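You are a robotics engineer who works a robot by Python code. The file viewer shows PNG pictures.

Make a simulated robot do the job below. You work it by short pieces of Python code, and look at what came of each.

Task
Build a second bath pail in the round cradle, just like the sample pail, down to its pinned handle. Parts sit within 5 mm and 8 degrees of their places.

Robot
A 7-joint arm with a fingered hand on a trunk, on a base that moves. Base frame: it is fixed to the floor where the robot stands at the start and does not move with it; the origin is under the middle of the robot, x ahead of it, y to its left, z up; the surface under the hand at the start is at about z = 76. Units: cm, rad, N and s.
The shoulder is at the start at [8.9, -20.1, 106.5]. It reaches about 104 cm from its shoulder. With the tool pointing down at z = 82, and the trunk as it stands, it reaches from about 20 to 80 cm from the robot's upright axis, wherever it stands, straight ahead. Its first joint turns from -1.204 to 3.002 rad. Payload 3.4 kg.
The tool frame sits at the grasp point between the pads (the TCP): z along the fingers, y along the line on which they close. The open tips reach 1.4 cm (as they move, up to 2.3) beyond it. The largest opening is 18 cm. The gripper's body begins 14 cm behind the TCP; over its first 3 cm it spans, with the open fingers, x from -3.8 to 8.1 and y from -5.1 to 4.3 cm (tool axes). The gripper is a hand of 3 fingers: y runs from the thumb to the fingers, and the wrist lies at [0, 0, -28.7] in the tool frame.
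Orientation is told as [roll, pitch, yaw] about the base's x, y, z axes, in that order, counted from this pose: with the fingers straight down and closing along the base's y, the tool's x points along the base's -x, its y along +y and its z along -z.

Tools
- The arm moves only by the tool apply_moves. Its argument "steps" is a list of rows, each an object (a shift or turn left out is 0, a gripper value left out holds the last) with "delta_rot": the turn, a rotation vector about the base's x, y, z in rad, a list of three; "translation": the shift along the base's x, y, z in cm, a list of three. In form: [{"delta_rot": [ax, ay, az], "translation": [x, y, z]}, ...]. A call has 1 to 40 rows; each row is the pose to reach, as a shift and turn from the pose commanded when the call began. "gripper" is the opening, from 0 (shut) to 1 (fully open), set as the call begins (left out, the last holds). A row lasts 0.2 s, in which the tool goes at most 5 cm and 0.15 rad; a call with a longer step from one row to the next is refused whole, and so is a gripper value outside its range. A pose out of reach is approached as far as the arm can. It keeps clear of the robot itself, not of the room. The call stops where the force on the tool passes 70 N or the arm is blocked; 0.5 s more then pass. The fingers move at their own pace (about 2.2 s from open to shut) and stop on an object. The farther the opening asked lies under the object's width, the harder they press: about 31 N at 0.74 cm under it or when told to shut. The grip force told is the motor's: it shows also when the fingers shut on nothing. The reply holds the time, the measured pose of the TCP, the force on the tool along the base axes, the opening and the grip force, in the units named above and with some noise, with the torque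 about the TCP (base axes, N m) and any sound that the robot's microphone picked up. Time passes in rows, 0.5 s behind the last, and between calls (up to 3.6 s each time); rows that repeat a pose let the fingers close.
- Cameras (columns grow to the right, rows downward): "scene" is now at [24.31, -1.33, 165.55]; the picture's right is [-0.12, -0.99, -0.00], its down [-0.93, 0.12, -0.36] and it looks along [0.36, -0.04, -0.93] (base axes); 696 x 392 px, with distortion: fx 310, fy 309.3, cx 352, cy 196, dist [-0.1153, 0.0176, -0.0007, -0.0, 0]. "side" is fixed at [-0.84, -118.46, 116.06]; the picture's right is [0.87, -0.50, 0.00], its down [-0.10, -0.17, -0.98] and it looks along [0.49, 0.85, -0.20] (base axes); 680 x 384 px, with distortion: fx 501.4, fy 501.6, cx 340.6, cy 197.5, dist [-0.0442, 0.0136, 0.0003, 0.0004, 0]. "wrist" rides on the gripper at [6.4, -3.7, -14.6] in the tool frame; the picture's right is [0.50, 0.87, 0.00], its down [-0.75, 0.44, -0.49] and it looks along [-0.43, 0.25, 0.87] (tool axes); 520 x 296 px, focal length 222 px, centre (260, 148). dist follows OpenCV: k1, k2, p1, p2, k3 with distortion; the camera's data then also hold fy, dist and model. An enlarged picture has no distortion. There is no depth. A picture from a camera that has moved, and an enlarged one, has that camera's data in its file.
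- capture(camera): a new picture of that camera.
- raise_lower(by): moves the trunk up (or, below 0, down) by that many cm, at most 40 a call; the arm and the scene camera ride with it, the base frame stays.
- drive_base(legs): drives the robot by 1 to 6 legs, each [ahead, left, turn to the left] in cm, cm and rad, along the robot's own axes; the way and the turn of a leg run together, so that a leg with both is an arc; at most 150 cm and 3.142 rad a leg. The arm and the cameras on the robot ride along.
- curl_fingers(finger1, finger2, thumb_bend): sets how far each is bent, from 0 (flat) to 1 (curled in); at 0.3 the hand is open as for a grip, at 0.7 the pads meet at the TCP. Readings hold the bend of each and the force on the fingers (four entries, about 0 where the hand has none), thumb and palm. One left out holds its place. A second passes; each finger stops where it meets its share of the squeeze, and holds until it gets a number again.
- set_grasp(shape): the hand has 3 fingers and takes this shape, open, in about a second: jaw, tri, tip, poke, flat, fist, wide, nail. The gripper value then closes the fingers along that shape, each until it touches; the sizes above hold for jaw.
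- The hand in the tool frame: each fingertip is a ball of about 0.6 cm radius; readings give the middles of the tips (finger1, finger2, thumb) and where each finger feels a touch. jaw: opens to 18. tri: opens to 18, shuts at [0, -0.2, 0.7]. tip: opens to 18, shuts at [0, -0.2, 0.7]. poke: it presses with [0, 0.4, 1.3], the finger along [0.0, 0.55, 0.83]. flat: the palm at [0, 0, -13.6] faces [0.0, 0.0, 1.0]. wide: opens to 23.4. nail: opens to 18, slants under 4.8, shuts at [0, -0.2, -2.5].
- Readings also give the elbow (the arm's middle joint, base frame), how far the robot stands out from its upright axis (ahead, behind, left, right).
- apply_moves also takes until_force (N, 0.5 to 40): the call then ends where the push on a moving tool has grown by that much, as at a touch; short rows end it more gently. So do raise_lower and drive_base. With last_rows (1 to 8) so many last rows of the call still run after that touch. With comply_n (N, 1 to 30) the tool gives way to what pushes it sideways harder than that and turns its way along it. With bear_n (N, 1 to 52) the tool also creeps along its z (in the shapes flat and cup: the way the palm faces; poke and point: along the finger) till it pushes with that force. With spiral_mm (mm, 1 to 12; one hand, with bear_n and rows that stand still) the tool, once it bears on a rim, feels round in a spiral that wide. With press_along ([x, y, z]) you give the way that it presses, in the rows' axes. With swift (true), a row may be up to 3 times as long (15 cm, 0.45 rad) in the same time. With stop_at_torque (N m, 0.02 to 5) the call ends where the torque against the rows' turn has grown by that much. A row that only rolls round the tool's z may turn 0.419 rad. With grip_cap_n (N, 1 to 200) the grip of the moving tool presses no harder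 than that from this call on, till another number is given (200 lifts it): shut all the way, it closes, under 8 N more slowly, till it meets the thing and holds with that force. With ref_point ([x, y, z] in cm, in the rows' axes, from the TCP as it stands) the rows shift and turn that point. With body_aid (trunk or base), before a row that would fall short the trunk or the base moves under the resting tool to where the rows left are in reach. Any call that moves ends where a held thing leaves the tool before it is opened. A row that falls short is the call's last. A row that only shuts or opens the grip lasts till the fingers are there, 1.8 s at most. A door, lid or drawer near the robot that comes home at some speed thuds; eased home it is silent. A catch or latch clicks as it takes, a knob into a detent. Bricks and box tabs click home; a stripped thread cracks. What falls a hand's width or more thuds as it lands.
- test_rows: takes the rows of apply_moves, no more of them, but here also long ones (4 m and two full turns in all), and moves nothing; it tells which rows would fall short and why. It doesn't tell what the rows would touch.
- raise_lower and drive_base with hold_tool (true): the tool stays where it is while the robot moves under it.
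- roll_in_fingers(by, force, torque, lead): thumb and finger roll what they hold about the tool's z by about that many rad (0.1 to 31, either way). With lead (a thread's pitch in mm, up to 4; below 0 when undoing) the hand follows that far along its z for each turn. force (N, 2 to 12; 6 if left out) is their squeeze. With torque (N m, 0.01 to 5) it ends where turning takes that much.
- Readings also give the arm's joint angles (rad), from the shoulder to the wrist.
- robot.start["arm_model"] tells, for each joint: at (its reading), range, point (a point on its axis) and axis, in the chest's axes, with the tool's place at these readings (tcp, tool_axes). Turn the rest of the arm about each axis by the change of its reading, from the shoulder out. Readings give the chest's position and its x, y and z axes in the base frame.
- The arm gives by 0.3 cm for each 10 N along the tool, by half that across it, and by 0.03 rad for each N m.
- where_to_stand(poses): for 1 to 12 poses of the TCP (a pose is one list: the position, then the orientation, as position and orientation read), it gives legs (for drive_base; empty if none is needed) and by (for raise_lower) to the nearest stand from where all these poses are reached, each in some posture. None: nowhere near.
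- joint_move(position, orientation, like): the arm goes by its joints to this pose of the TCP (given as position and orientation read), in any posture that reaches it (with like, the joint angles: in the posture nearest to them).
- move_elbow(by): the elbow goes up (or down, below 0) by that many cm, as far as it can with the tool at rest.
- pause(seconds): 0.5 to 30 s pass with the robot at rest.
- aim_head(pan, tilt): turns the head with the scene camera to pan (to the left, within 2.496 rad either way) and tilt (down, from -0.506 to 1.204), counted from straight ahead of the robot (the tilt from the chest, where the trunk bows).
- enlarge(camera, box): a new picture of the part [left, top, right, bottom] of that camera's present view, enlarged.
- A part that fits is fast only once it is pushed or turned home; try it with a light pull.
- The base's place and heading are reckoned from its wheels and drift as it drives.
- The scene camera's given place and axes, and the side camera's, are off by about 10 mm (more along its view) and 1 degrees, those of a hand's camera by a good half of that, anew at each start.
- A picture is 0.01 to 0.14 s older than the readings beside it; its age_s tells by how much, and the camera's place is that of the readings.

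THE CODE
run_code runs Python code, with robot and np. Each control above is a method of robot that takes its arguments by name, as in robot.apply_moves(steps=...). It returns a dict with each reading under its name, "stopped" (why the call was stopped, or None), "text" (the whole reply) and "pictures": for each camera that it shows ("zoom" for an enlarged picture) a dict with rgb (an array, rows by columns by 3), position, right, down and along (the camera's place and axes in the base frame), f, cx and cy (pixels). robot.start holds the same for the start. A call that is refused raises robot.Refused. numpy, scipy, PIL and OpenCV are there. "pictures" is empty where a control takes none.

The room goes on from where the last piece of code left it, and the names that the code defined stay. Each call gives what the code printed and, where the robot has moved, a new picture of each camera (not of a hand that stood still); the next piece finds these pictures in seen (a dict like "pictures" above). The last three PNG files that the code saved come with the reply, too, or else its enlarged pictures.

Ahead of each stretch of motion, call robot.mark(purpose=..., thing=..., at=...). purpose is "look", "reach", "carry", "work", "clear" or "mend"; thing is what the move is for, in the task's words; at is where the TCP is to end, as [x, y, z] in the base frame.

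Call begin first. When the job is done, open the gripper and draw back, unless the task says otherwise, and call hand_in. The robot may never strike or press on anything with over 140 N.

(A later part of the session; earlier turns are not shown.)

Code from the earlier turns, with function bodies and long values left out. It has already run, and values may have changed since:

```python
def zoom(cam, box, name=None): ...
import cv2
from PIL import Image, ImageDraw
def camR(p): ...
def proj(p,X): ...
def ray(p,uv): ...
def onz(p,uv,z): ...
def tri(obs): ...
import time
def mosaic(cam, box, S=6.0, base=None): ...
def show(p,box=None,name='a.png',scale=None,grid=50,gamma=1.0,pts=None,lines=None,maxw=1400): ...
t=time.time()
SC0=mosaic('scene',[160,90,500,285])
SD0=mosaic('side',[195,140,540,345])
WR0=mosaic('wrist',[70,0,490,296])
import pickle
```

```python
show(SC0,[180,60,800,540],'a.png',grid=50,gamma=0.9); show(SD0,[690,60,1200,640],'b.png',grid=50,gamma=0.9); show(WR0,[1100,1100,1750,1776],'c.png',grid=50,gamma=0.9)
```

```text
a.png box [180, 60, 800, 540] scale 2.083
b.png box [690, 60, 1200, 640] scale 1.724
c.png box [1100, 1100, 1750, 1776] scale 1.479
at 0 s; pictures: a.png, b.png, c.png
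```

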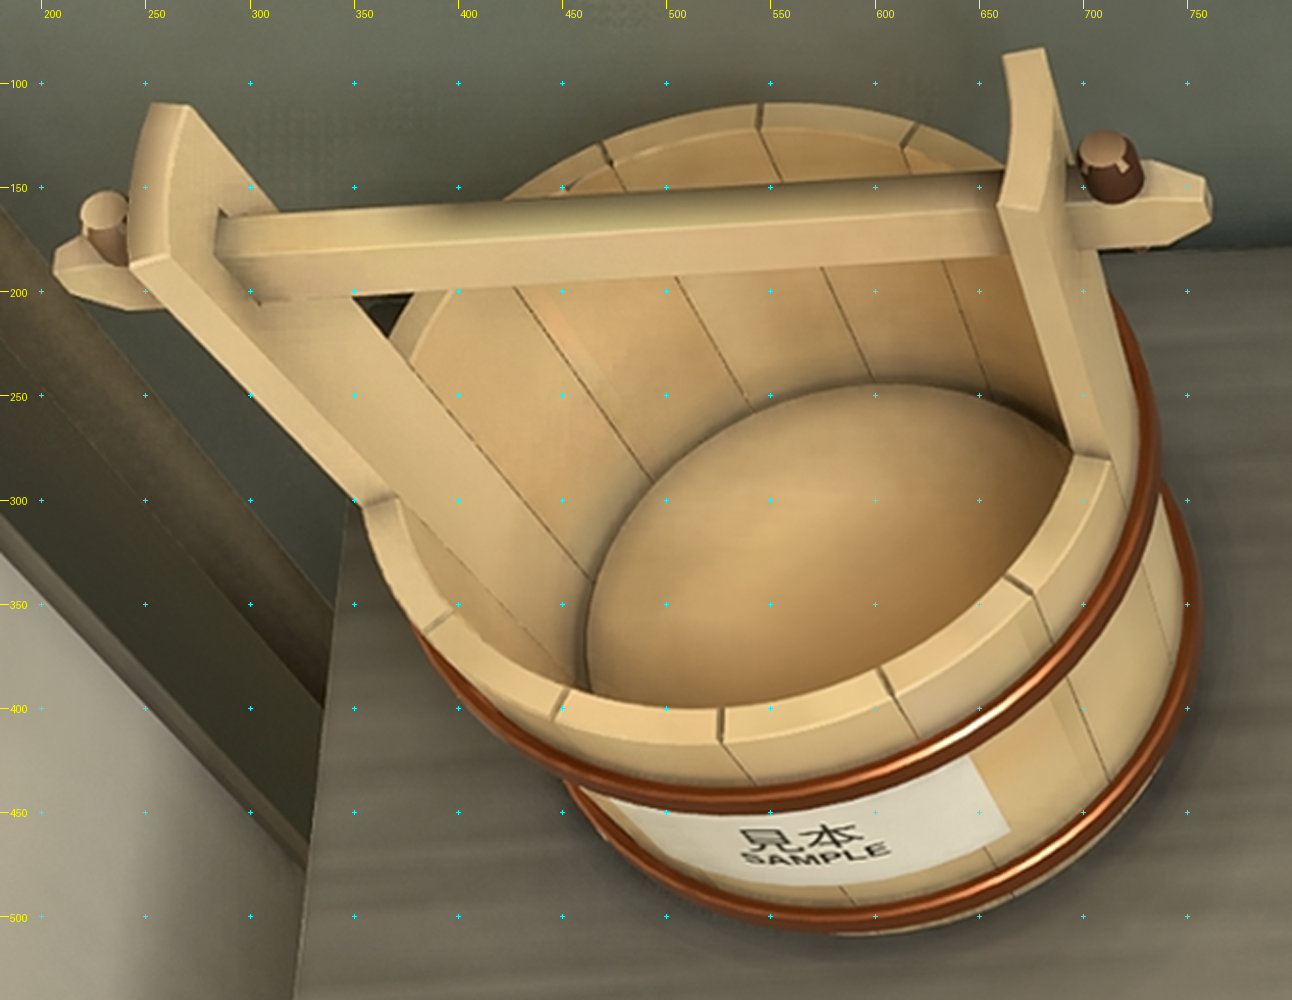

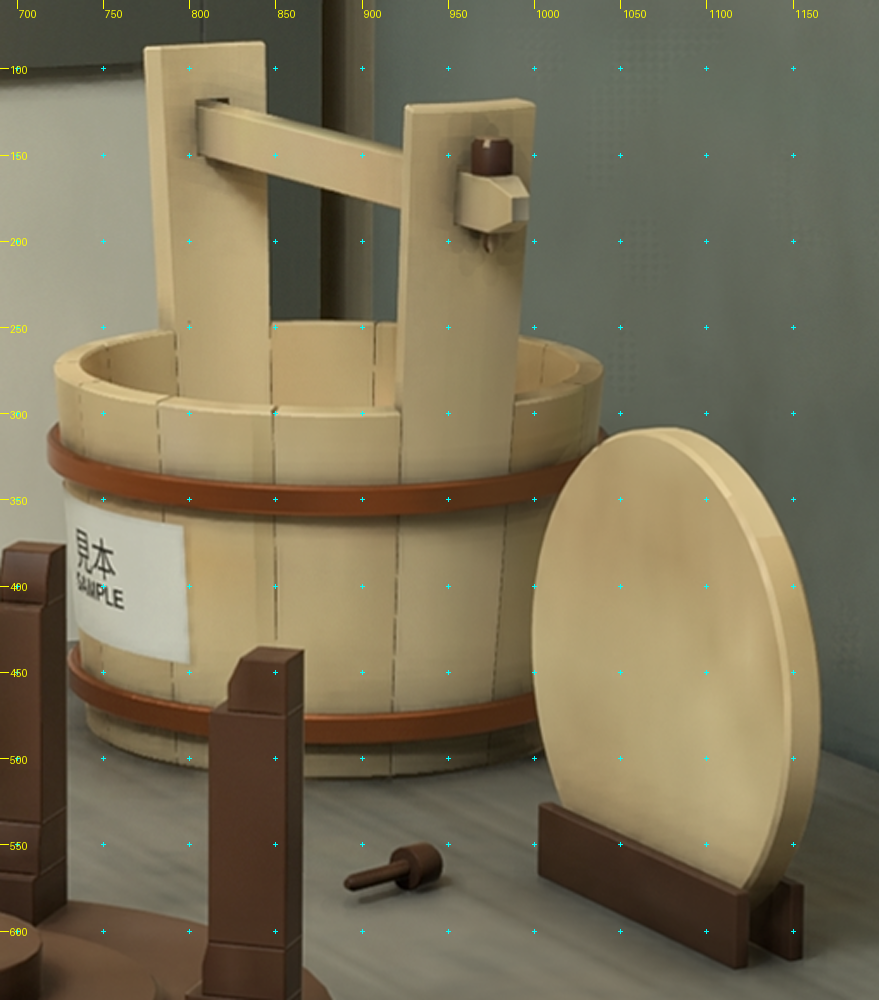

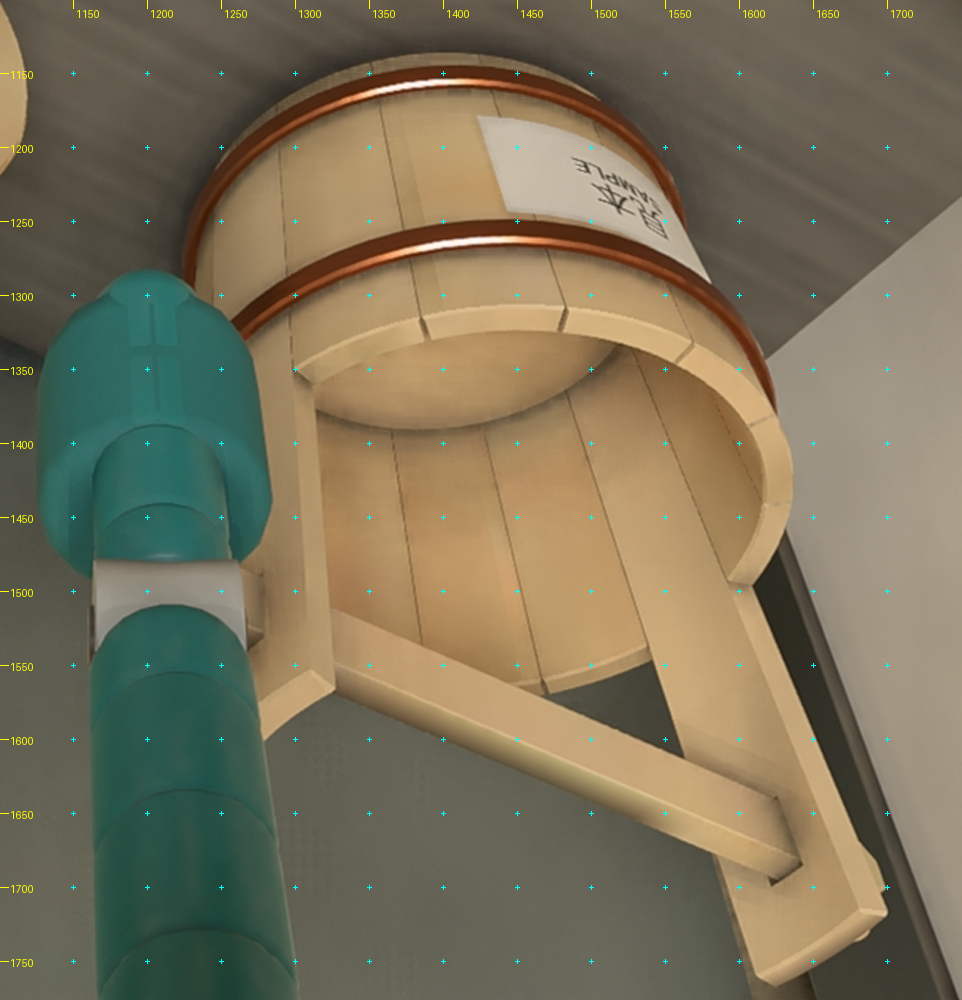

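```python
show(SC0,[1350,80,2100,1100],'a.png',grid=50,gamma=0.9); show(SD0,[490,620,1640,1240],'b.png',grid=50,gamma=0.9); show(WR0,[0,0,1150,1300],'c.png',grid=50,gamma=0.9)
```

```text
a.png box [1350, 80, 2100, 1100] scale 0.980
b.png box [490, 620, 1640, 1240] scale 1.217
c.png box [0, 0, 1150, 1300] scale 0.769
at 0 s; pictures: a.png, b.png, c.png
```

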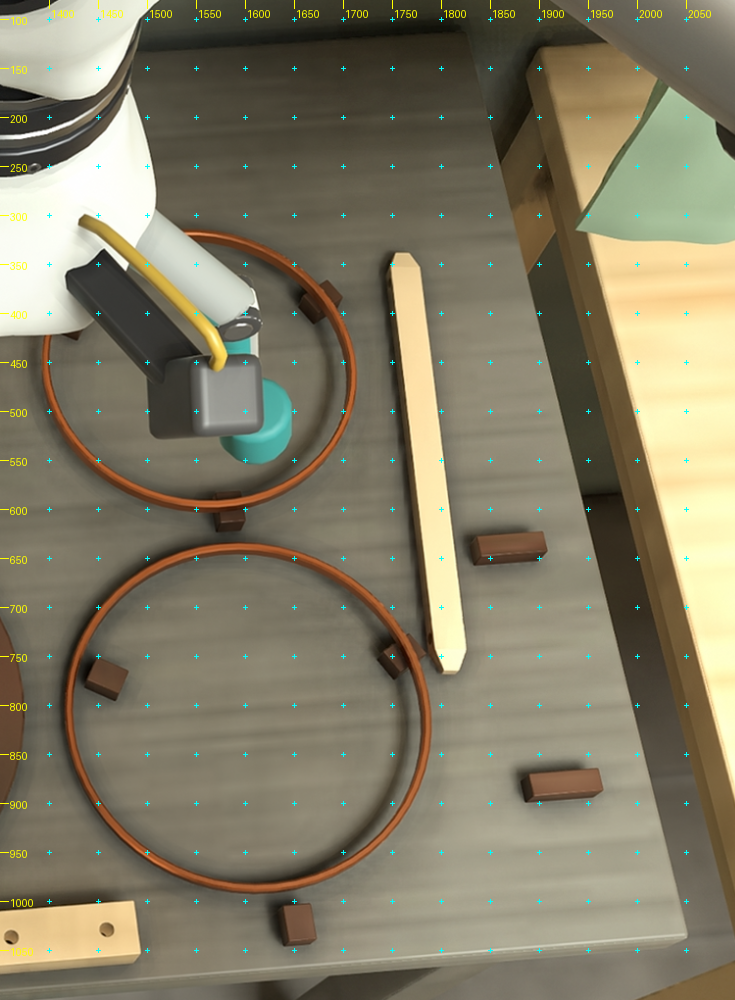

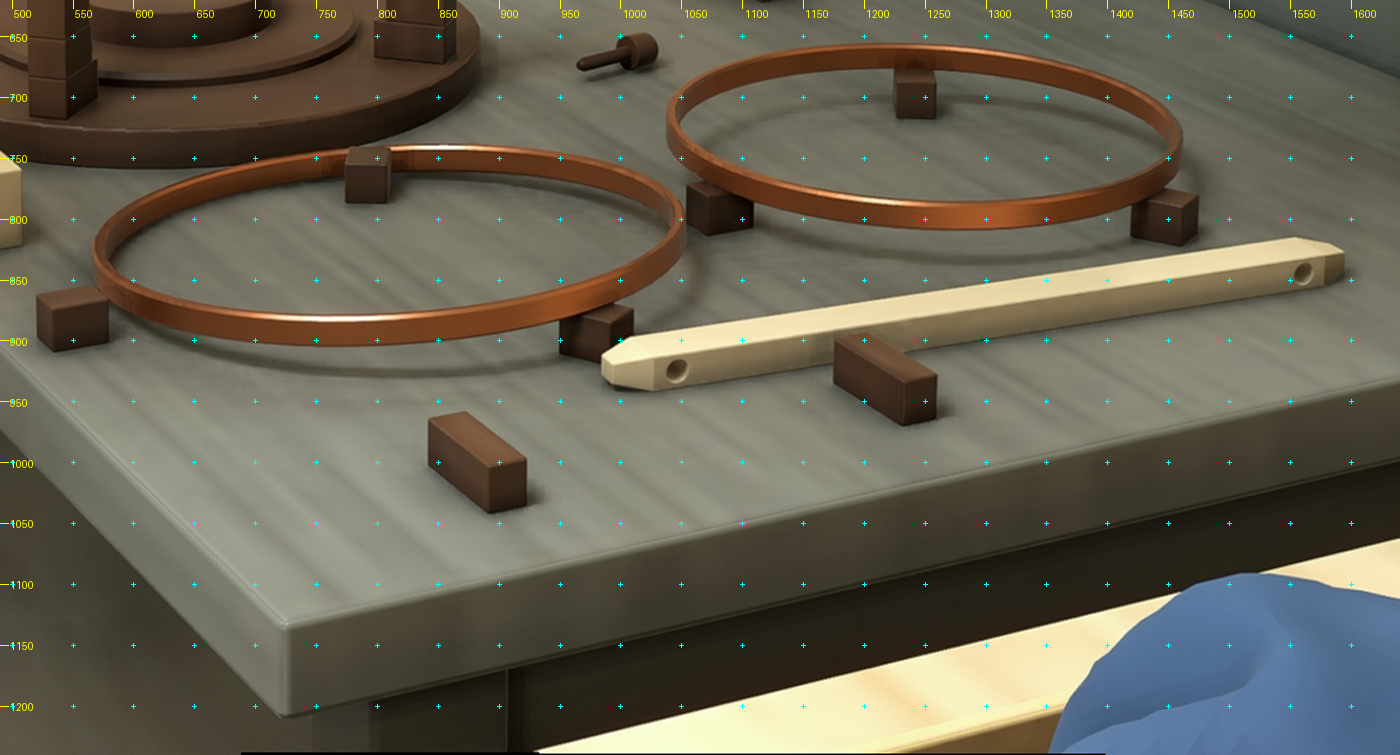

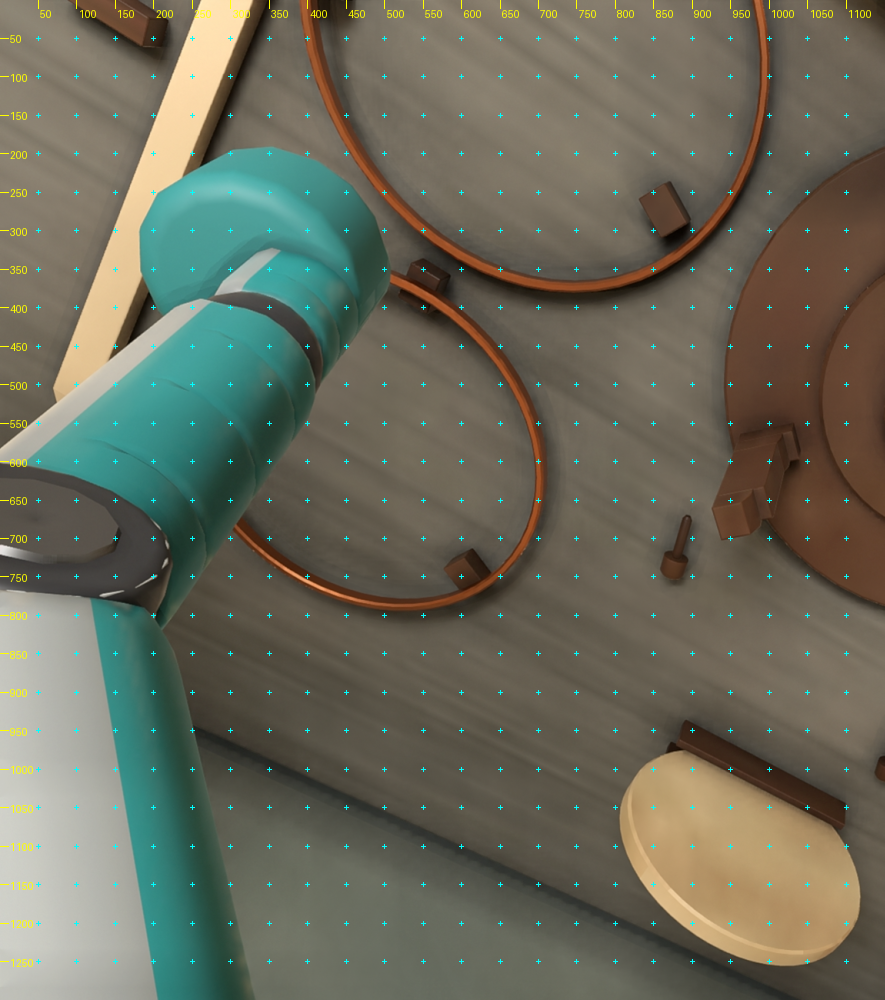

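```python
from scipy.optimize import least_squares
from scipy.spatial.transform import Rotation as Rot
def cv(box,s): return lambda x,y:(box[0]+x/s, box[1]+y/s)
a1=cv([880,420],1000/680); b1=cv([350,350],1400/750); c1=cv([820,0],1000/1050)
a2=cv([50,660],1400/880); b2=cv([60,60],1000/600); c2=cv([1440,360],1000/1090)
a3=cv([180,60],1000/480); b3=cv([690,60],1000/580); c3=cv([1100,1100],1000/676)
a4=cv([1350,80],1000/1020); b4=cv([490,620],1400/1150); c4=cv([0,0],1000/1300)
OB={
'P1':dict(sc=a1(136.5,258),sd=b1(672,49.5),w0=c1(480,855)),
'P2':dict(sc=a1(595,226),sd=b1(931,164),w0=c1(124,643.5)),
'P3':dict(sc=a1(640,668),sd=b1(339,230)),
'P4':dict(sc=a1(149,706.5),sd=b1(124.5,102),w0=c1(767,516)),
'hL':dict(sc=a1(708,906),sd=b1(138,688),w0=c1(408.5,7)),
'hR':dict(sc=a1(851,894),sd=b1(210,751)),
'bFL':dict(sc=a1(657,870),sd=b1(173,660),w0=c1(424,77)),
'bFR':dict(sc=a1(892,851),sd=b1(294,765)),
'bNR':dict(sc=a1(902,931),sd=b1(177,782)),
'pin1tip':dict(sc=a1(140,126),sd=b1(1012,415),w0=c1(332,905)),
'pin1head':dict(sc=a1(114,62),sd=b1(1086,397),w0=c1(318,951)),
'pin2tip':dict(sd=b1(1151,604),w0=c1(70,642)),
'pin2head':dict(sd=b1(1239,583),w0=c1(54,699)),
'rackNR':dict(sc=a2(1354,707),sd=b2(314,940),w0=c2(300,24)),
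'rackFR':dict(sc=a2(1344,178),w0=c2(22,350)),
'rackNL':dict(sc=a2(340,788),sd=b2(65,712),w0=c2(765,403)),
'T1hole_topnear':dict(sc=a2(289,166),sd=b2(463,115),w0=c2(759,832)),
'T1hole_topfar':dict(sc=a2(293,117),sd=b2(502,113),w0=c2(726,854)),
'T1hole_botnear':dict(sc=a2(327,191),sd=b2(465,175),w0=c2(719,791)),
'T1hole_botfar':dict(sc=a2(331,143),sd=b2(503,173),w0=c2(685,812)),
'T1near':dict(sc=a2(237,205),sd=b2(413,62),w0=c2(842,845)),
'T1far':dict(sc=a2(261,39),sd=b2(543,59),w0=c2(724,918)),
'N0near':dict(sc=a2(1203,569),sd=b2(342,494),w0=c2(463,180)),
'N0far':dict(sc=a2(1204,425),sd=b2(478,487),w0=c2(365,280)),
'F0near':dict(sc=a2(1203,248),sd=b2(643,468),w0=c2(256,394)),
'F0far':dict(sc=a2(1203,114),sd=b2(774,462),w0=c2(175,477)),
'N6near':dict(sc=a2(222,649),sd=b2(122,356)),
'tabNR':dict(sc=a4(687,936),sd=b4(286,627)),
'sampL_in_near':dict(sc=a3(168,255),sd=b3(162,47),w0=c3(864,908)),
'sampL_in_far':dict(sc=a3(190,106),sd=b3(265,43),w0=c3(756,975)),
'sampR_out_near':dict(sc=a3(1037,210),sd=b3(414,108),w0=c3(312,670)),
'sampR_out_far':dict(sc=a3(1044,48),sd=b3(535,102)),
'labelBR':dict(sc=a3(1011,831),sd=b3(189,663),w0=c3(477,116)),
'holderL':dict(sd=b3(538,804),w0=c4(845,825)),
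}
CAMS={'sc':SC0,'sd':SD0,'w0':WR0}
def adj(p,x):
    q=dict(p); R=Rot.from_rotvec(x[3:6]).as_matrix()
    q['position']=np.array(p['position'])+x[:3]
    for k in('right','down','along'): q[k]=R@np.array(p[k])
    return q
def BA(OB,CAMS,sig):
    names=list(OB); cn=list(CAMS)
    X0=np.array([tri([(CAMS[c],uv) for c,uv in OB[n].items()])[0] for n in names])
    def res(x):
        C={c:adj(CAMS[c],x[6*i:6*i+6]) for i,c in enumerate(cn)}; X=x[6*len(cn):].reshape(-1,3); r=[]
        for j,n in enumerate(names):
            for c,uv in OB[n].items(): r+=list((proj(C[c],X[j])[0]-uv)/1.0)
        for i,c in enumerate(cn): r+=list(x[6*i:6*i+3]/sig[c][0])+list(x[6*i+3:6*i+6]/sig[c][1])
        return np.array(r)
    s=least_squares(res,np.r_[np.zeros(6*len(cn)),X0.ravel()],loss='soft_l1')
    x=s.x; C={c:adj(CAMS[c],x[6*i:6*i+6]) for i,c in enumerate(cn)}; X=dict(zip(names,x[6*len(cn):].reshape(-1,3)))
    for i,c in enumerate(cn): print(c,x[6*i:6*i+3],np.degrees(x[6*i+3:6*i+6]))
    for n in names: print(n,X[n],{c:np.round(proj(C[c],X[n])[0]-uv,1).tolist() for c,uv in OB[n].items()})
    return C,X
C,X=BA(OB,CAMS,{'sc':(0.8,0.012),'sd':(0.8,0.012),'w0':(0.4,0.007)})
```

```text
sc [-0.04 -0.07  0.38] [-0.48  0.08 -0.02]
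sd [-1.03  0.41  0.39] [ 0.05 -0.16  0.02]
w0 [ 0.18 -0.08 -0.19] [ 0.29 -0.1   0.83]
P1 [59.55  5.42 87.95] {'sc': [0.1, 0.5], 'sd': [0.2, -0.0], 'w0': [-0.0, 0.2]}
P2 [58.93 -8.89 87.92] {'sc': [0.4, 0.1], 'sd': [-1.1, 0.3], 'w0': [-0.3, 0.7]}
P3 [44.66 -8.25 87.93] {'sc': [-0.0, 0.2], 'sd': [0.2, -0.0]}
P4 [45.23  6.12 88.  ] {'sc': [0.4, 0.8], 'sd': [-1.2, -0.1], 'w0': [-0.5, 0.9]}
hL [ 39.06 -10.1   78.99] {'sc': [0.2, -0.5], 'sd': [0.3, 0.1], 'w0': [0.5, -0.2]}
hR [ 38.85 -14.65  78.98] {'sc': [-0.0, 0.2], 'sd': [0.1, -0.0]}
bFL [40.4  -8.65 78.99] {'sc': [0.2, -0.5], 'sd': [-0.5, 0.1], 'w0': [0.0, 0.1]}
bFR [ 40.06 -16.2   78.94] {'sc': [-0.0, 0.1], 'sd': [0.1, -0.0]}
bNR [ 37.54 -16.08  78.96] {'sc': [0.1, -0.7], 'sd': [-0.5, 0.1]}
pin1tip [69.72  5.87 77.02] {'sc': [-0.1, -0.2], 'sd': [1.1, -0.3], 'w0': [0.8, -0.8]}
pin1head [72.37  6.63 76.96] {'sc': [-0.3, 1.2], 'sd': [-0.1, -0.0], 'w0': [-0.8, 0.5]}
pin2tip [ 64.3  -10.06  76.99] {'sd': [1.2, -0.3], 'w0': [0.7, -0.5]}
pin2head [67.   -9.56 76.95] {'sd': [-0.0, 0.0], 'w0': [-0.0, 0.0]}
rackNR [38.91 11.64 77.32] {'sc': [0.0, -2.0], 'sd': [-0.2, 0.3], 'w0': [0.4, -0.3]}
rackFR [55.27 10.99 76.94] {'sc': [0.5, 2.1], 'w0': [-0.1, 1.2]}
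rackNL [40.16 41.07 77.34] {'sc': [-0.3, -0.5], 'sd': [-0.2, -0.1], 'w0': [-0.1, -0.4]}
T1hole_topnear [51.82 33.77 97.04] {'sc': [-0.4, -0.0], 'sd': [0.1, -0.9], 'w0': [-0.3, -0.5]}
T1hole_topfar [53.08 33.76 97.01] {'sc': [-0.1, 0.6], 'sd': [-0.5, -0.5], 'w0': [-0.6, 0.2]}
T1hole_botnear [51.8  33.76 95.14] {'sc': [-0.5, -0.1], 'sd': [-0.2, -1.1], 'w0': [-0.4, -0.6]}
T1hole_botfar [53.1  33.76 95.04] {'sc': [0.1, 0.2], 'sd': [0.3, 0.2], 'w0': [0.2, 0.2]}
T1near [50.36 34.07 98.68] {'sc': [0.1, -1.1], 'sd': [0.6, 0.9], 'w0': [0.9, -0.4]}
T1far [54.54 33.83 98.62] {'sc': [0.2, 0.7], 'sd': [-0.5, 0.1], 'w0': [-0.3, 0.8]}
N0near [40.84 13.55 89.33] {'sc': [-0.2, 0.4], 'sd': [0.3, -0.2], 'w0': [-0.1, -0.1]}
N0far [44.72 13.41 89.17] {'sc': [-0.8, -0.4], 'sd': [0.5, -0.2], 'w0': [-0.0, -0.9]}
F0near [49.55 13.17 89.28] {'sc': [0.1, 0.0], 'sd': [0.8, 0.1], 'w0': [0.4, -0.2]}
F0far [53.46 13.05 89.12] {'sc': [-0.3, -0.1], 'sd': [-0.0, -0.2], 'w0': [-0.2, -0.3]}
N6near [41.87 38.5  89.35] {'sc': [-0.0, 0.1], 'sd': [0.1, -0.0]}
tabNR [ 35.5  -43.44  76.15] {'sc': [0.0, -0.2], 'sd': [-0.1, 0.0]}
sampL_in_near [78.52 33.92 97.77] {'sc': [-0.1, 0.5], 'sd': [-1.3, 0.4], 'w0': [-1.0, 1.0]}
sampL_in_far [82.41 33.7  97.73] {'sc': [0.4, -0.4], 'sd': [0.1, 0.4], 'w0': [0.7, 0.0]}
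sampR_out_near [77.59 15.87 97.68] {'sc': [0.3, -0.1], 'sd': [-0.8, 0.8], 'w0': [-0.1, 0.5]}
sampR_out_far [81.78 15.65 97.68] {'sc': [0.1, -0.2], 'sd': [-0.2, 0.1]}
labelBR [72.83 21.34 80.  ] {'sc': [0.0, -0.2], 'sd': [0.4, -0.1], 'w0': [0.4, -0.3]}
holderL [76.13  6.02 78.5 ] {'sd': [0.5, -0.2], 'w0': [0.4, -0.3]}
at 0 s; pictures: none, as the robot has not moved
```

```python
sc,sd,w0=C['sc'],C['sd'],C['w0']
cc=np.mean([X[k] for k in('P1','P2','P3','P4')],0); print(cc)
for k in('P1','P2','P3','P4'):
    d=X[k]-cc; print(k,np.hypot(d[0],d[1]),np.degrees(np.arctan2(d[1],d[0])))
def onplane(p,uv,P0,n):
    o,d=ray(p,uv); return o+d*((np.array(P0)-o)@n)/(d@n)
for uv in [(137,233),(165,253),(136,283),(108,262)]: print(onz(sc,a1(*uv),87.95))
def er(a): return np.array([np.cos(a),np.sin(a),0.])
def et(a): return np.array([-np.sin(a),np.cos(a),0.])
a=np.radians(-47.5); n=-et(a)
print('P2')
for uv in [(945,601),(836,593),(836,535),(853,537),(945,543),(854,511),(860,481),(945,485),(861,228),(882,230),(945,233),(883,195),(897,165),(945,170)]:
    q=onplane(sd,b1(*uv),cc+0.7*n,n); print(uv,'r %.2f z %.2f'%((q-cc)@er(a),q[2]))
a=np.radians(132.5); n=et(a)
print('P4')
for uv in [(98,516),(198,525),(198,468),(179,466),(98,461),(178,438),(172,411),(97,404),(167,168),(149,166),(91,163),(148,135),(137,108),(89,105)]:
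    q=onplane(sd,b1(*uv),cc+0.7*n,n); print(uv,'r %.2f z %.2f'%((q-cc)@er(a),q[2]))
```

```text
[52.09 -1.4  87.95]
P1 10.108356734139937 42.44764450883114
P2 10.142111279339824 -47.59755620728771
P3 10.109341543397607 -137.3167631833627
P4 10.183680107549524 132.39756835264106
[60.42  5.34 87.95]
[59.63  4.53 87.95]
[58.73  5.5  87.95]
[59.55  6.31 87.95]
P2
(945, 601) r 10.75 z 77.83
(836, 593) r 8.09 z 77.76
(836, 535) r 8.10 z 79.16
(853, 537) r 8.51 z 79.15
(945, 543) r 10.75 z 79.21
(854, 511) r 8.54 z 79.77
(860, 481) r 8.69 z 80.51
(945, 485) r 10.75 z 80.60
(861, 228) r 8.73 z 86.50
(882, 230) r 9.24 z 86.49
(945, 233) r 10.75 z 86.53
(883, 195) r 9.26 z 87.31
(897, 165) r 9.60 z 88.03
(945, 170) r 10.75 z 88.00
P4
(98, 516) r 10.79 z 77.88
(198, 525) r 8.14 z 77.90
(198, 468) r 8.10 z 79.32
(179, 466) r 8.60 z 79.33
(98, 461) r 10.75 z 79.26
(178, 438) r 8.60 z 80.02
(172, 411) r 8.74 z 80.68
(97, 404) r 10.73 z 80.69
(167, 168) r 8.70 z 86.65
(149, 166) r 9.17 z 86.67
(91, 163) r 10.70 z 86.63
(148, 135) r 9.17 z 87.42
(137, 108) r 9.44 z 88.06
(89, 105) r 10.70 z 88.05
at 0 s; pictures: none, as the robot has not moved
```

```python
from scipy import ndimage as ndi
def circ(c,r,n=(0,0,1),a0=0,a1=360,N=120):
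    n=np.array(n,float); n/=np.linalg.norm(n)
    u=np.cross([0,1,0],n) if abs(n[1])<0.9 else np.cross(n,[0,0,1]); u/=np.linalg.norm(u); v=np.cross(n,u)
    t=np.radians(np.linspace(a0,a1,N)); return np.array(c)+r*(np.outer(np.cos(t),u)+np.outer(np.sin(t),v))
def fitpts(model,x0,obs,prior=None):
    # obs: list of (cam, curve index, [uv...]); distance of picked pixels to projected curves
    def res(x):
        cs=model(x); r=[]
        for p,i,uvs in obs:
            P=proj(p,cs[i]); A=P[:-1]; D=P[1:]-A
            for uv in uvs:
                t=np.clip(((uv-A)*D).sum(1)/(D*D).sum(1),0,1); e=uv-(A+D*t[:,None]); j=np.argmin((e*e).sum(1))
                r.append((D[j,0]*e[j,1]-D[j,1]*e[j,0])/np.linalg.norm(D[j]))
        if prior: r+=list(prior(x))
        return np.array(r)
    s=least_squares(res,x0,loss='soft_l1'); return s.x,res(s.x)
A=np.array
m=lambda x:[circ(x[:3],x[3],N=240)]
for nm,x0,obs in [
 ('pedestal',[52,-1.4,79.6,3.7],[(w0,0,A([c1(315,505),c1(420,404),c1(518,505),c1(412,608),c1(345,578),c1(490,575),c1(347,432)])),(sc,0,A([a1(277,547),a1(390,437),a1(310,470),a1(310,622)])),(sd,0,A([b1(540,524),b1(679,480),b1(540,435),b1(420,515),b1(640,510)]))]),
 ('step',[52,-1.4,78.3,6.6],[(w0,0,A([c1(237,490),c1(420,306),c1(592,485),c1(408,667)])),(sc,0,A([a1(188,565),a1(390,369),a1(594,560),a1(390,757)])),(sd,0,A([b1(232,542),b1(811,537),b1(520,627)]))]),
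 ('base',[52,-1.4,77.8,11.3],[(w0,0,A([c1(117,480),c1(420,163),c1(405,762),c1(660,265)])),(sc,0,A([a1(57,590),a1(390,255),a1(727,580),a1(390,897)])),(sd,0,A([b1(40,580),b1(998,560),b1(520,702),b1(530,425)]))])]:
    x,r=fitpts(m,x0,obs); print(nm,x,r)
show(SC0,[1380,280,1820,620],'a.png',grid=50,gamma=0.9); show(SC0,[1380,600,1840,1020],'b.png',grid=50,gamma=0.9); show(SC0,[880,200,1200,440],'c.png',grid=50,gamma=0.9)
```

```text
pedestal [52.04 -1.38 79.58  3.77] [-0.63 -0.22  0.1   0.6  -2.73  1.9   1.51 -0.59  0.15 -0.16 -1.17  0.42  0.11  0.38 -0.82  1.86]
step [52.05 -1.37 78.06  6.81] [-3.05  0.5  -0.64 -0.07  0.2   0.13  0.04 -0.06  0.22  1.57 -0.13]
base [52.02 -1.38 77.77 11.28] [-0.22 -0.93 -0.17 11.74 -0.37 -0.33  0.25  0.44 -1.04  1.5  -0.24 -0.08]
a.png box [1380, 280, 1820, 620] scale 2.941
b.png box [1380, 600, 1840, 1020] scale 2.381
c.png box [880, 200, 1200, 440] scale 4.167
at 0 s; pictures: a.png, b.png, c.png
```

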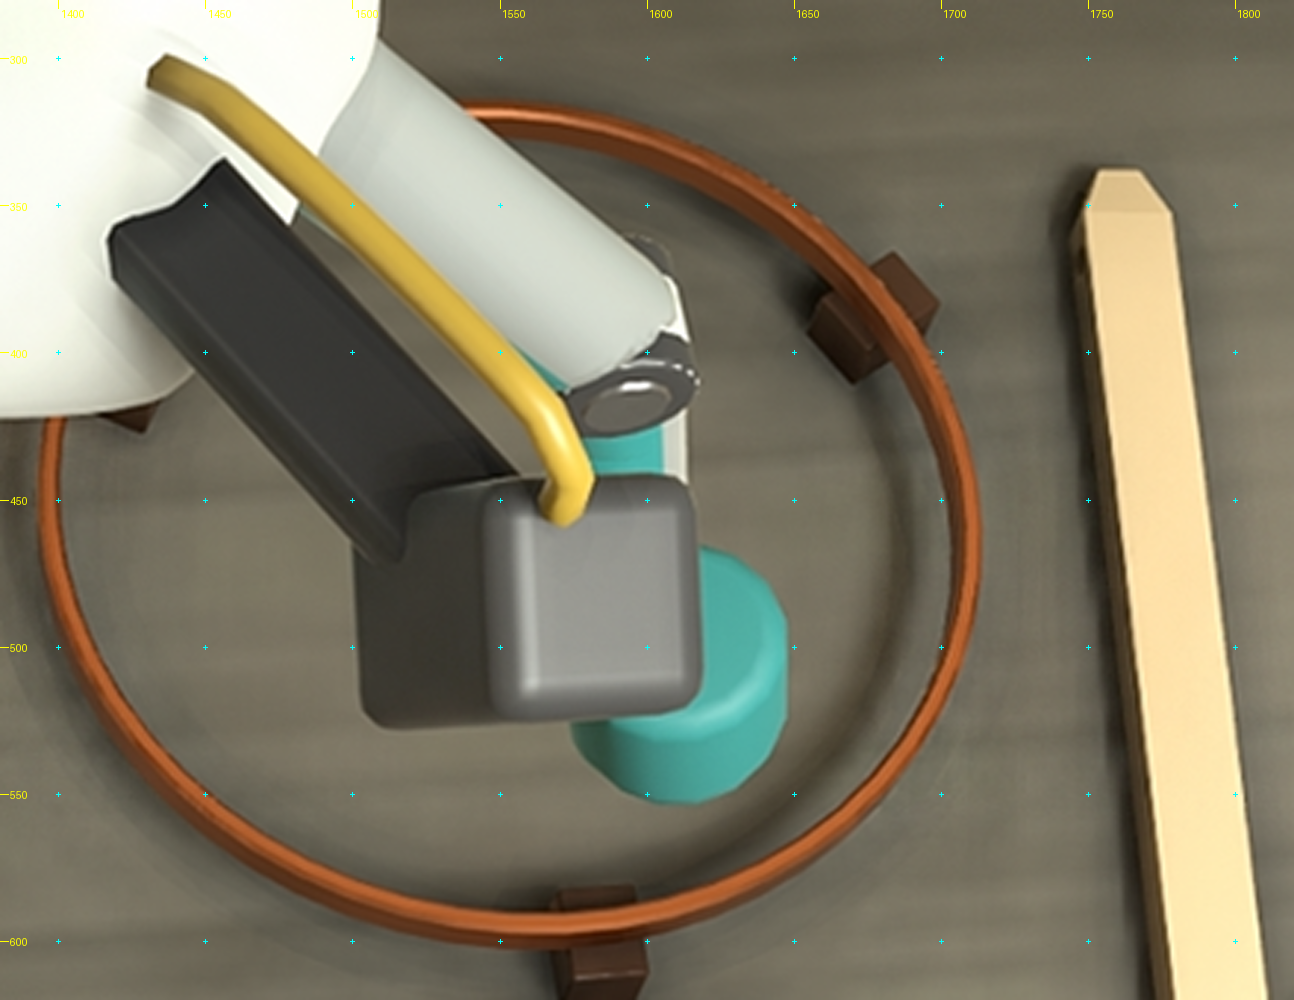

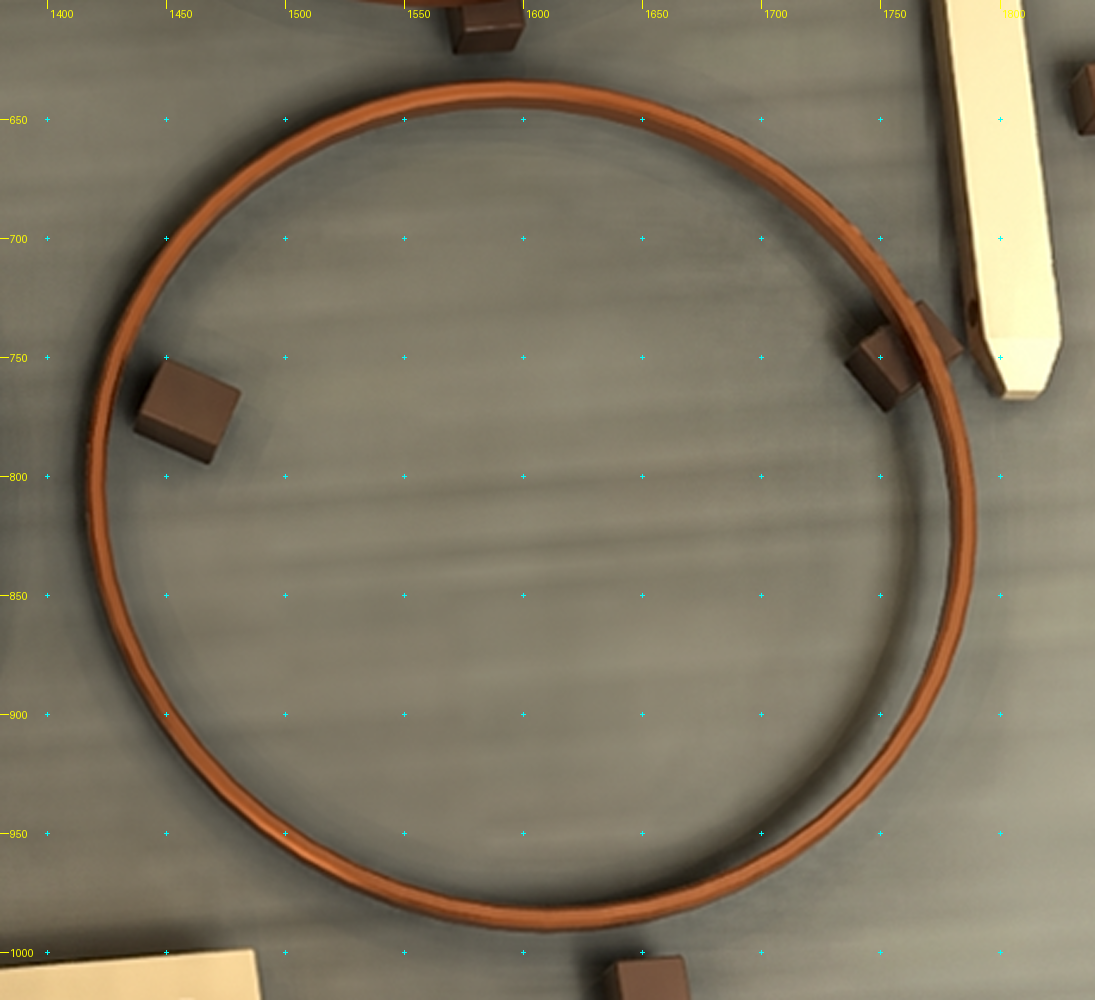

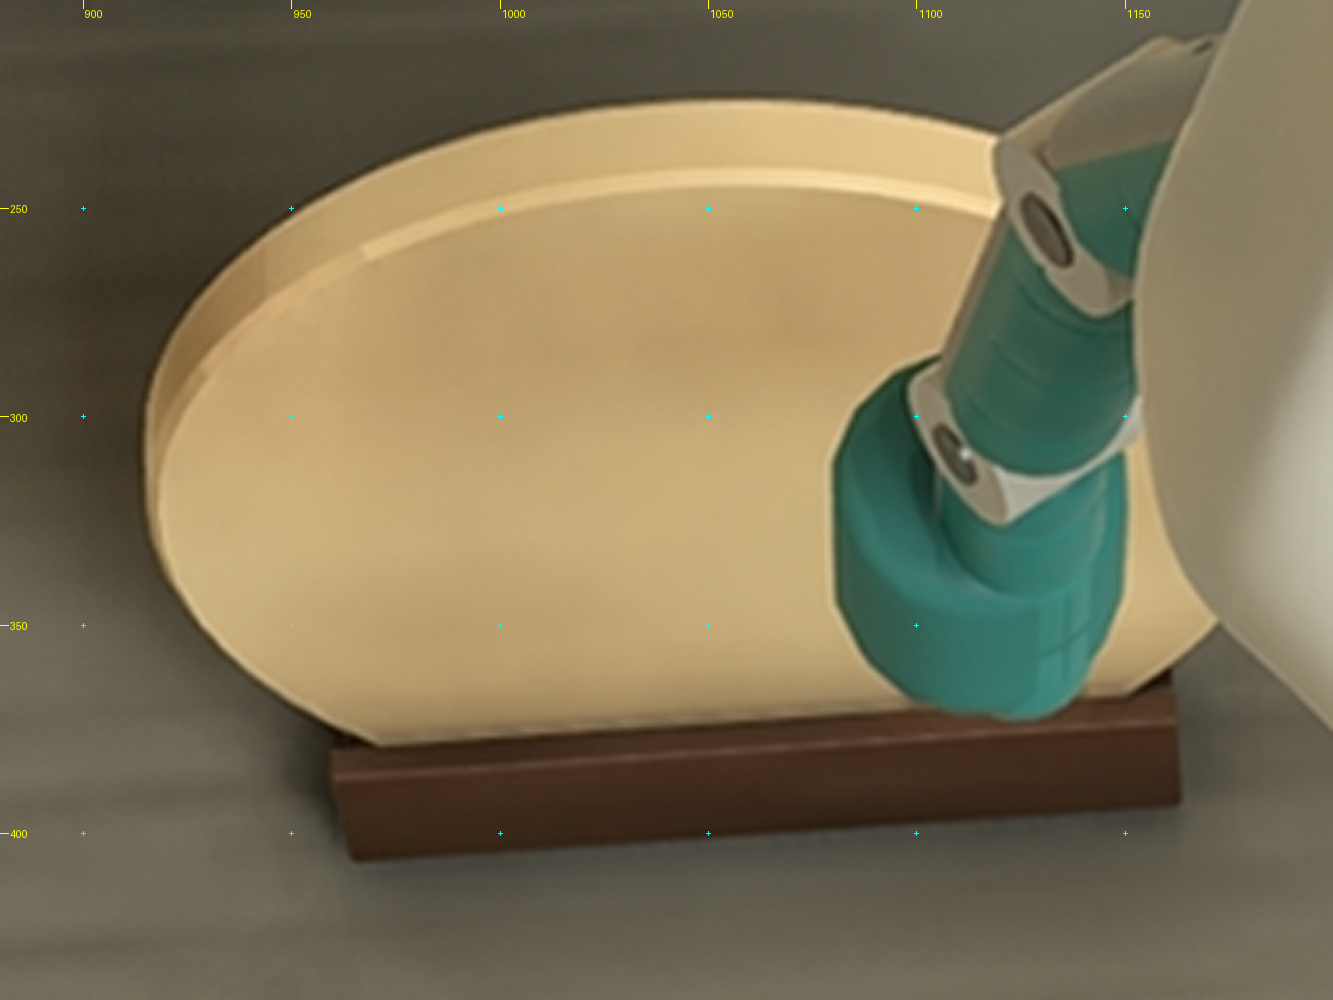

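```python
def orange(p):
    im=p['rgb'].astype(np.float32)+4
    return (im[...,0]-im[...,1])/(im[...,0]+im[...,1])
def ringcorners(x,N=90):
    # x: cx,cy,cz(mid), tilt nx, ny, Ro, t, h
    n=np.array([x[3],x[4],1.]); n/=np.linalg.norm(n)
    return [circ(x[:3]+n*dz,r,n,0,360-360/N,N) for r in(x[5],x[5]-x[6]) for dz in(-x[7]/2,x[7]/2)]
def fitring(x0,cams,thr=0.16,iters=4,fix=None,win=(14,8,4,3),verbose=True):
    x=np.array(x0,float); F=[orange(p) for p in cams]
    for it in range(iters):
        data=[]
        for p,f in zip(cams,F):
            P=np.array([proj(p,c) for c in ringcorners(x)]); M=P.mean(0); T=np.roll(M,-1,0)-np.roll(M,1,0); T/=np.linalg.norm(T,axis=1)[:,None]; Nn=np.c_[T[:,1],-T[:,0]]
            e=((P-M)*Nn).sum(2); idx=[];sg=[];val=[]
            for i in range(len(M)):
                for s,e0 in((1,e[:,i].max()),(-1,e[:,i].min())):
                    t=e0+s*np.arange(-win[it],win[it]+.01,0.25); q=M[i]+t[:,None]*Nn[i]
                    if q.min()<2 or q[:,0].max()>f.shape[1]-2 or q[:,1].max()>f.shape[0]-2: continue
                    v=ndi.map_coordinates(f,[q[:,1]-.5,q[:,0]-.5],order=1)
                    if v[-1]>0.12 or v.max()<0.2: continue
                    th=(v[-1]+min(v.max(),0.35))/2
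                    k=np.where(v>th)[0][-1]
                    if k>=len(t)-1: continue
                    idx.append(i); sg.append(s); val.append(q[k]@Nn[i])
            data.append((p,np.array(idx,int),np.array(sg),np.array(val),Nn))
        def res(y):
            r=[]
            for p,idx,sg,val,Nn in data:
                if len(idx)==0: continue
                P=np.array([proj(p,c) for c in ringcorners(y)]); e=(P[:,idx]*Nn[idx]).sum(2)
                r.append(np.where(sg>0,e.max(0),e.min(0))-val)
            if fix: r.append(np.array([(y[k]-v)*1000 for k,v in fix.items()]))
            return np.concatenate(r)
        s=least_squares(res,x,loss='cauchy',f_scale=1.0); x=s.x
    if verbose: print(np.round(x,3).tolist(),'n',[len(d[1]) for d in data],'med',np.median(abs(res(x))))
    return x
a5=cv([1380,280],1000/340); a6=cv([1380,600],1000/420); a7=cv([880,200],1000/240)
m=lambda x:[circ(x[:3],x[5],[x[3],x[4],1],N=240)]
xs,r=fitpts(m,[66,-24,78,0,0,8.3],[(sc,0,A([a5(50,480),a5(540,925),a5(968,530),a5(500,112),a5(170,780)])),(sd,0,A([b4(672,115),b4(920,45),b4(1178,135),b4(950,204)])),(w0,0,A([c4(540,480),c4(400,605),c4(430,295)]))]); print(xs,r)
xl,r=fitpts(m,[48,-24,78,0,0,9],[(sc,0,A([a6(95,480),a6(510,90),a6(965,530),a6(560,916)])),(sd,0,A([b4(98,250),b4(440,147),b4(680,222),b4(350,317)])),(w0,0,A([c4(765,60),c4(570,286),c4(310,30)]))]); print(xl,r)
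HS=fitring([xs[0],xs[1],xs[2]-0.4,xs[3],xs[4],xs[5]+0.15,0.3,0.8],[sc,sd,w0])
HL=fitring([xl[0],xl[1],xl[2]-0.4,xl[3],xl[4],xl[5]+0.15,0.3,0.8],[sc,sd,w0])
show(sd,[490,620,1640,1000],'a.png',grid=0,lines=ringcorners(HS)+ringcorners(HL))
show(sc,[1350,280,1850,1020],'b.png',grid=0,lines=ringcorners(HS)+ringcorners(HL))
```

```text
[ 68.38 -24.86  78.49  -0.01   0.     8.26] [ 0.57 -1.1  -0.64 -0.6   1.63 -1.26  1.3   2.27 -0.42 -0.19 -1.42  1.84]
[ 49.02 -23.71  77.9    0.     0.06   8.94] [ 0.26  0.27 -0.56 -0.33 -0.24  0.09  0.41  0.11  0.72 -1.97  0.3 ]
[68.49, -24.875, 78.118, 0.005, -0.004, 8.458, 0.339, 0.788] n [128, 143, 100] med 0.25516079934936897
[49.064, -23.739, 77.504, -0.016, 0.074, 9.128, 0.377, 0.785] n [175, 132, 96] med 0.29317592177017104
a.png box [490, 620, 1640, 1000] scale 1.217
b.png box [1350, 280, 1850, 1020] scale 1.351
at 0 s; pictures: a.png, b.png
```

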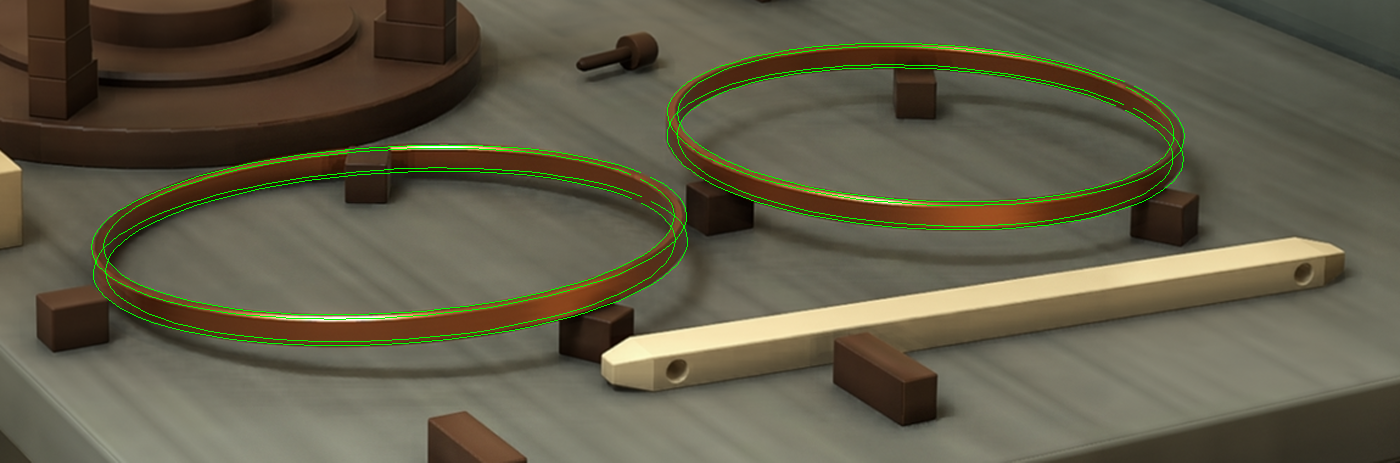

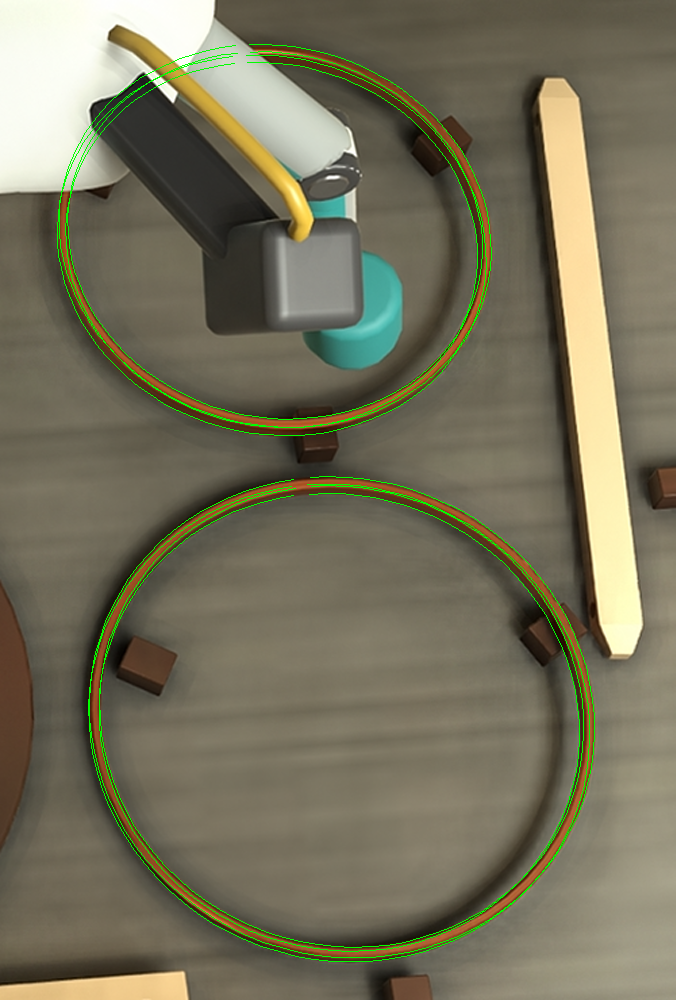

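```python
# disc: near face (chamfer inner edge) and rim
m=lambda x:[circ(x[:3],x[5],[np.cos(x[3]),np.sin(x[3]),x[4]],N=240),circ(x[:3]+x[6]*A([np.cos(x[3]),np.sin(x[3]),x[4]]),x[7],[np.cos(x[3]),np.sin(x[3]),x[4]],N=240)]
obs=[(sc,0,A([a7(160,500),a7(740,186),a7(500,212),a7(365,258),a7(990,217),a7(250,670),a7(375,742),a7(1130,694)])),
     (sd,0,A([b3(533,640),b3(645,431),b3(785,700),b3(745,885),b3(560,805),b3(565,490),b3(750,530)])),
     (sc,1,A([a7(735,99),a7(290,214),a7(990,137),a7(147,400)])),
     (sd,1,A([b3(820,700),b3(770,510),b3(680,429),b3(790,865)])),
     (w0,1,A([c4(790,966),c4(700,937),c4(640,878)])),
     (w0,0,A([c4(860,895),c4(835,828),c4(680,751)]))]
xd,r=fitpts(m,[76.5,1,83.4,-0.04,0,6.8,1,7],obs); print('disc',xd,np.degrees(xd[3]),r)
print('holder',[onz(sc,a7(*uv),76.3) for uv in[(352,861),(1181,803)]],[onz(sc,a7(*uv),78.5) for uv in[(333,750),(333,780),(1175,720)]])
# handle
for nm,u,v in [('near tip top L',a6(1004,390),b4(601,353)),('near tip top R',a6(1043,390),b4(612,362)),('near shoulder R',a6(1062,338),b4(654,357)),('near shoulder L',a6(984,338),b4(630,337)),('far shoulder R',a5(1173,213),b4(1324,255)),('far shoulder L',a5(1085,211),b4(1294,238)),('far tip R',a5(1141,171),b4(1344,254))]:
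    print(nm,tri([(sc,u),(sd,v)]))
# sample pail
for nm,u,v in [('R top out near',a3(1037,210),b3(414,108)),('R top in near',a3(998,206),b3(404,106)),('L top out near',a3(130,265),b3(144,48)),('pin top',a3(1103,149),b3(492,141)),('rim joint R near outer',a3(1112,459),b3(401,410)),('rim joint 1 outer',a3(1033,594),b3(273,413)),('rim joint 2 outer',a3(893,697),b3(157,402)),('tip top near',a3(1206,197),b3(512,198))]:
    print(nm,tri([(sc,u),(sd,v)]))
m=lambda x:[circ(x[:3],x[3],N=240),circ(x[:3],x[4],N=240)]
x,r=fitpts(m,[80,25,88,8.9,8],[(sc,0,A([a3(1112,459),a3(1033,594),a3(893,697),a3(720,742),a3(552,720),a3(425,636),a3(362,505),a3(600,143),a3(762,103),a3(917,123)])),(sc,1,A([a3(1072,452),a3(1005,576),a3(879,668),a3(722,708),a3(570,688),a3(452,610),a3(396,495),a3(612,164),a3(758,130),a3(903,148)])),(sd,0,A([b3(54,370),b3(273,413),b3(604,370),b3(330,321)]))]); print('rim',x,r); SPc=x[:2]
HU=fitring([SPc[0],SPc[1],85.5,0,0,9.12,0.35,0.8],[sc,sd,w0],fix={6:0.35,3:0,4:0},win=(6,5,4,3))
HD=fitring([SPc[0],SPc[1],78.2,0,0,8.45,0.35,0.8],[sc,sd,w0],fix={6:0.35,3:0,4:0},win=(6,5,4,3))
m=lambda x:[circ([SPc[0],SPc[1],x[0]],x[1],N=240)]
x,r=fitpts(m,[79,7.2],[(sc,0,A([a3(586,640),a3(652,485),a3(750,413),a3(880,383),a3(990,397)])),(w0,0,A([c3(390,428),c3(485,423),c3(565,391)]))]); print('floor',x,r)
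x,r=fitpts(m,[76.3,7.9],[(sd,0,A([b3(85,722),b3(177,765),b3(390,776),b3(490,765)])),(w0,0,A([c3(445,53)]))]); print('foot',x,r)
```

```text
disc [76.46  0.56 83.28 -0.04 -0.01  6.89  1.02  7.04] -2.4521341018141447 [ 0.56  1.14  0.26 -0.14  0.75  0.22  0.19 -0.33  0.21 -2.48 -0.06 -0.46 -1.16  0.26 -2.54 -0.11 -0.15  0.85  0.07  0.07  1.12  0.55 -0.04 -1.06
 -0.32 -0.2   0.31 -0.55  0.82]
holder [array([76.15,  6.05, 76.3 ]), array([75.7 , -4.86, 76.3 ])] [array([76.53,  5.99, 78.5 ]), array([76.09,  6.02, 78.5 ]), array([75.66, -4.83, 78.5 ])]
near tip top L (array([ 50.14, -34.32,  77.21]), [0.009202880871519895, 0.00920288087151277])
near tip top R (array([ 50.02, -35.12,  77.25]), [0.0002900473471735497, 0.0002900473471710963])
near shoulder R (array([ 51.05, -35.73,  77.41]), [0.010906331338578084, 0.010906331338574547])
near shoulder L (array([ 51.26, -34.1 ,  77.4 ]), [0.0005392369735667573, 0.0005392369735949536])
far shoulder R (array([ 73.5 , -38.6 ,  77.32]), [0.03938307812812156, 0.03938307812810815])
far shoulder L (array([ 73.75, -36.99,  77.3 ]), [0.03618827736974108, 0.03618827736975196])
far tip R (array([ 74.6 , -38.32,  77.06]), [0.044413747077354716, 0.044413747077353086])
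R top out near (array([77.58, 15.86, 97.72]), [0.03493080512256482, 0.03493080512257831])
R top in near (array([77.76, 16.69, 97.7 ]), [0.0002422352883942014, 0.0002422352883992712])
L top out near (array([78.38, 34.72, 97.73]), [0.034833124848171304, 0.0348331248481954])
pin top (array([79.69, 14.68, 96.75]), [0.024853625064189287, 0.02485362506419694])
rim joint R near outer (array([77.65, 16.63, 88.36]), [0.019846696313431052, 0.0198466963134304])
rim joint 1 outer (array([74.25, 18.55, 88.27]), [0.0004917863896061519, 0.0004917863895906936])
rim joint 2 outer (array([71.91, 21.74, 88.31]), [0.014678748296150764, 0.014678748296144947])
tip top near (array([79.29, 12.82, 95.28]), [0.0497595816268391, 0.04975958162684711])
rim [80.08 25.26 88.25  8.86  8.01] [ 1.33  0.29  0.11 -0.08  0.12 -0.12 -0.24 -0.88 -0.52 -0.82 -1.22  0.26 -0.16 -0.77 -0.55 -0.05  0.87  1.09  0.26  0.33  0.63  0.1   0.13  0.15]
[80.121, 25.282, 85.582, 0.0, -0.005, 9.056, 0.273, 0.824] n [89, 61, 58] med 0.4232983005245501
[80.073, 25.291, 78.23, 0.0, -0.007, 8.454, 0.35, 0.757] n [89, 59, 84] med 0.45618733272675627
floor [79.35  6.91] [ 0.19 -0.12 -0.13 -1.05  0.37 -0.54  0.39  0.6 ]
foot [76.54  7.93] [ 0.72  0.02 -0.02  0.8  -1.84]
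at 0 s; pictures: none, as the robot has not moved
```

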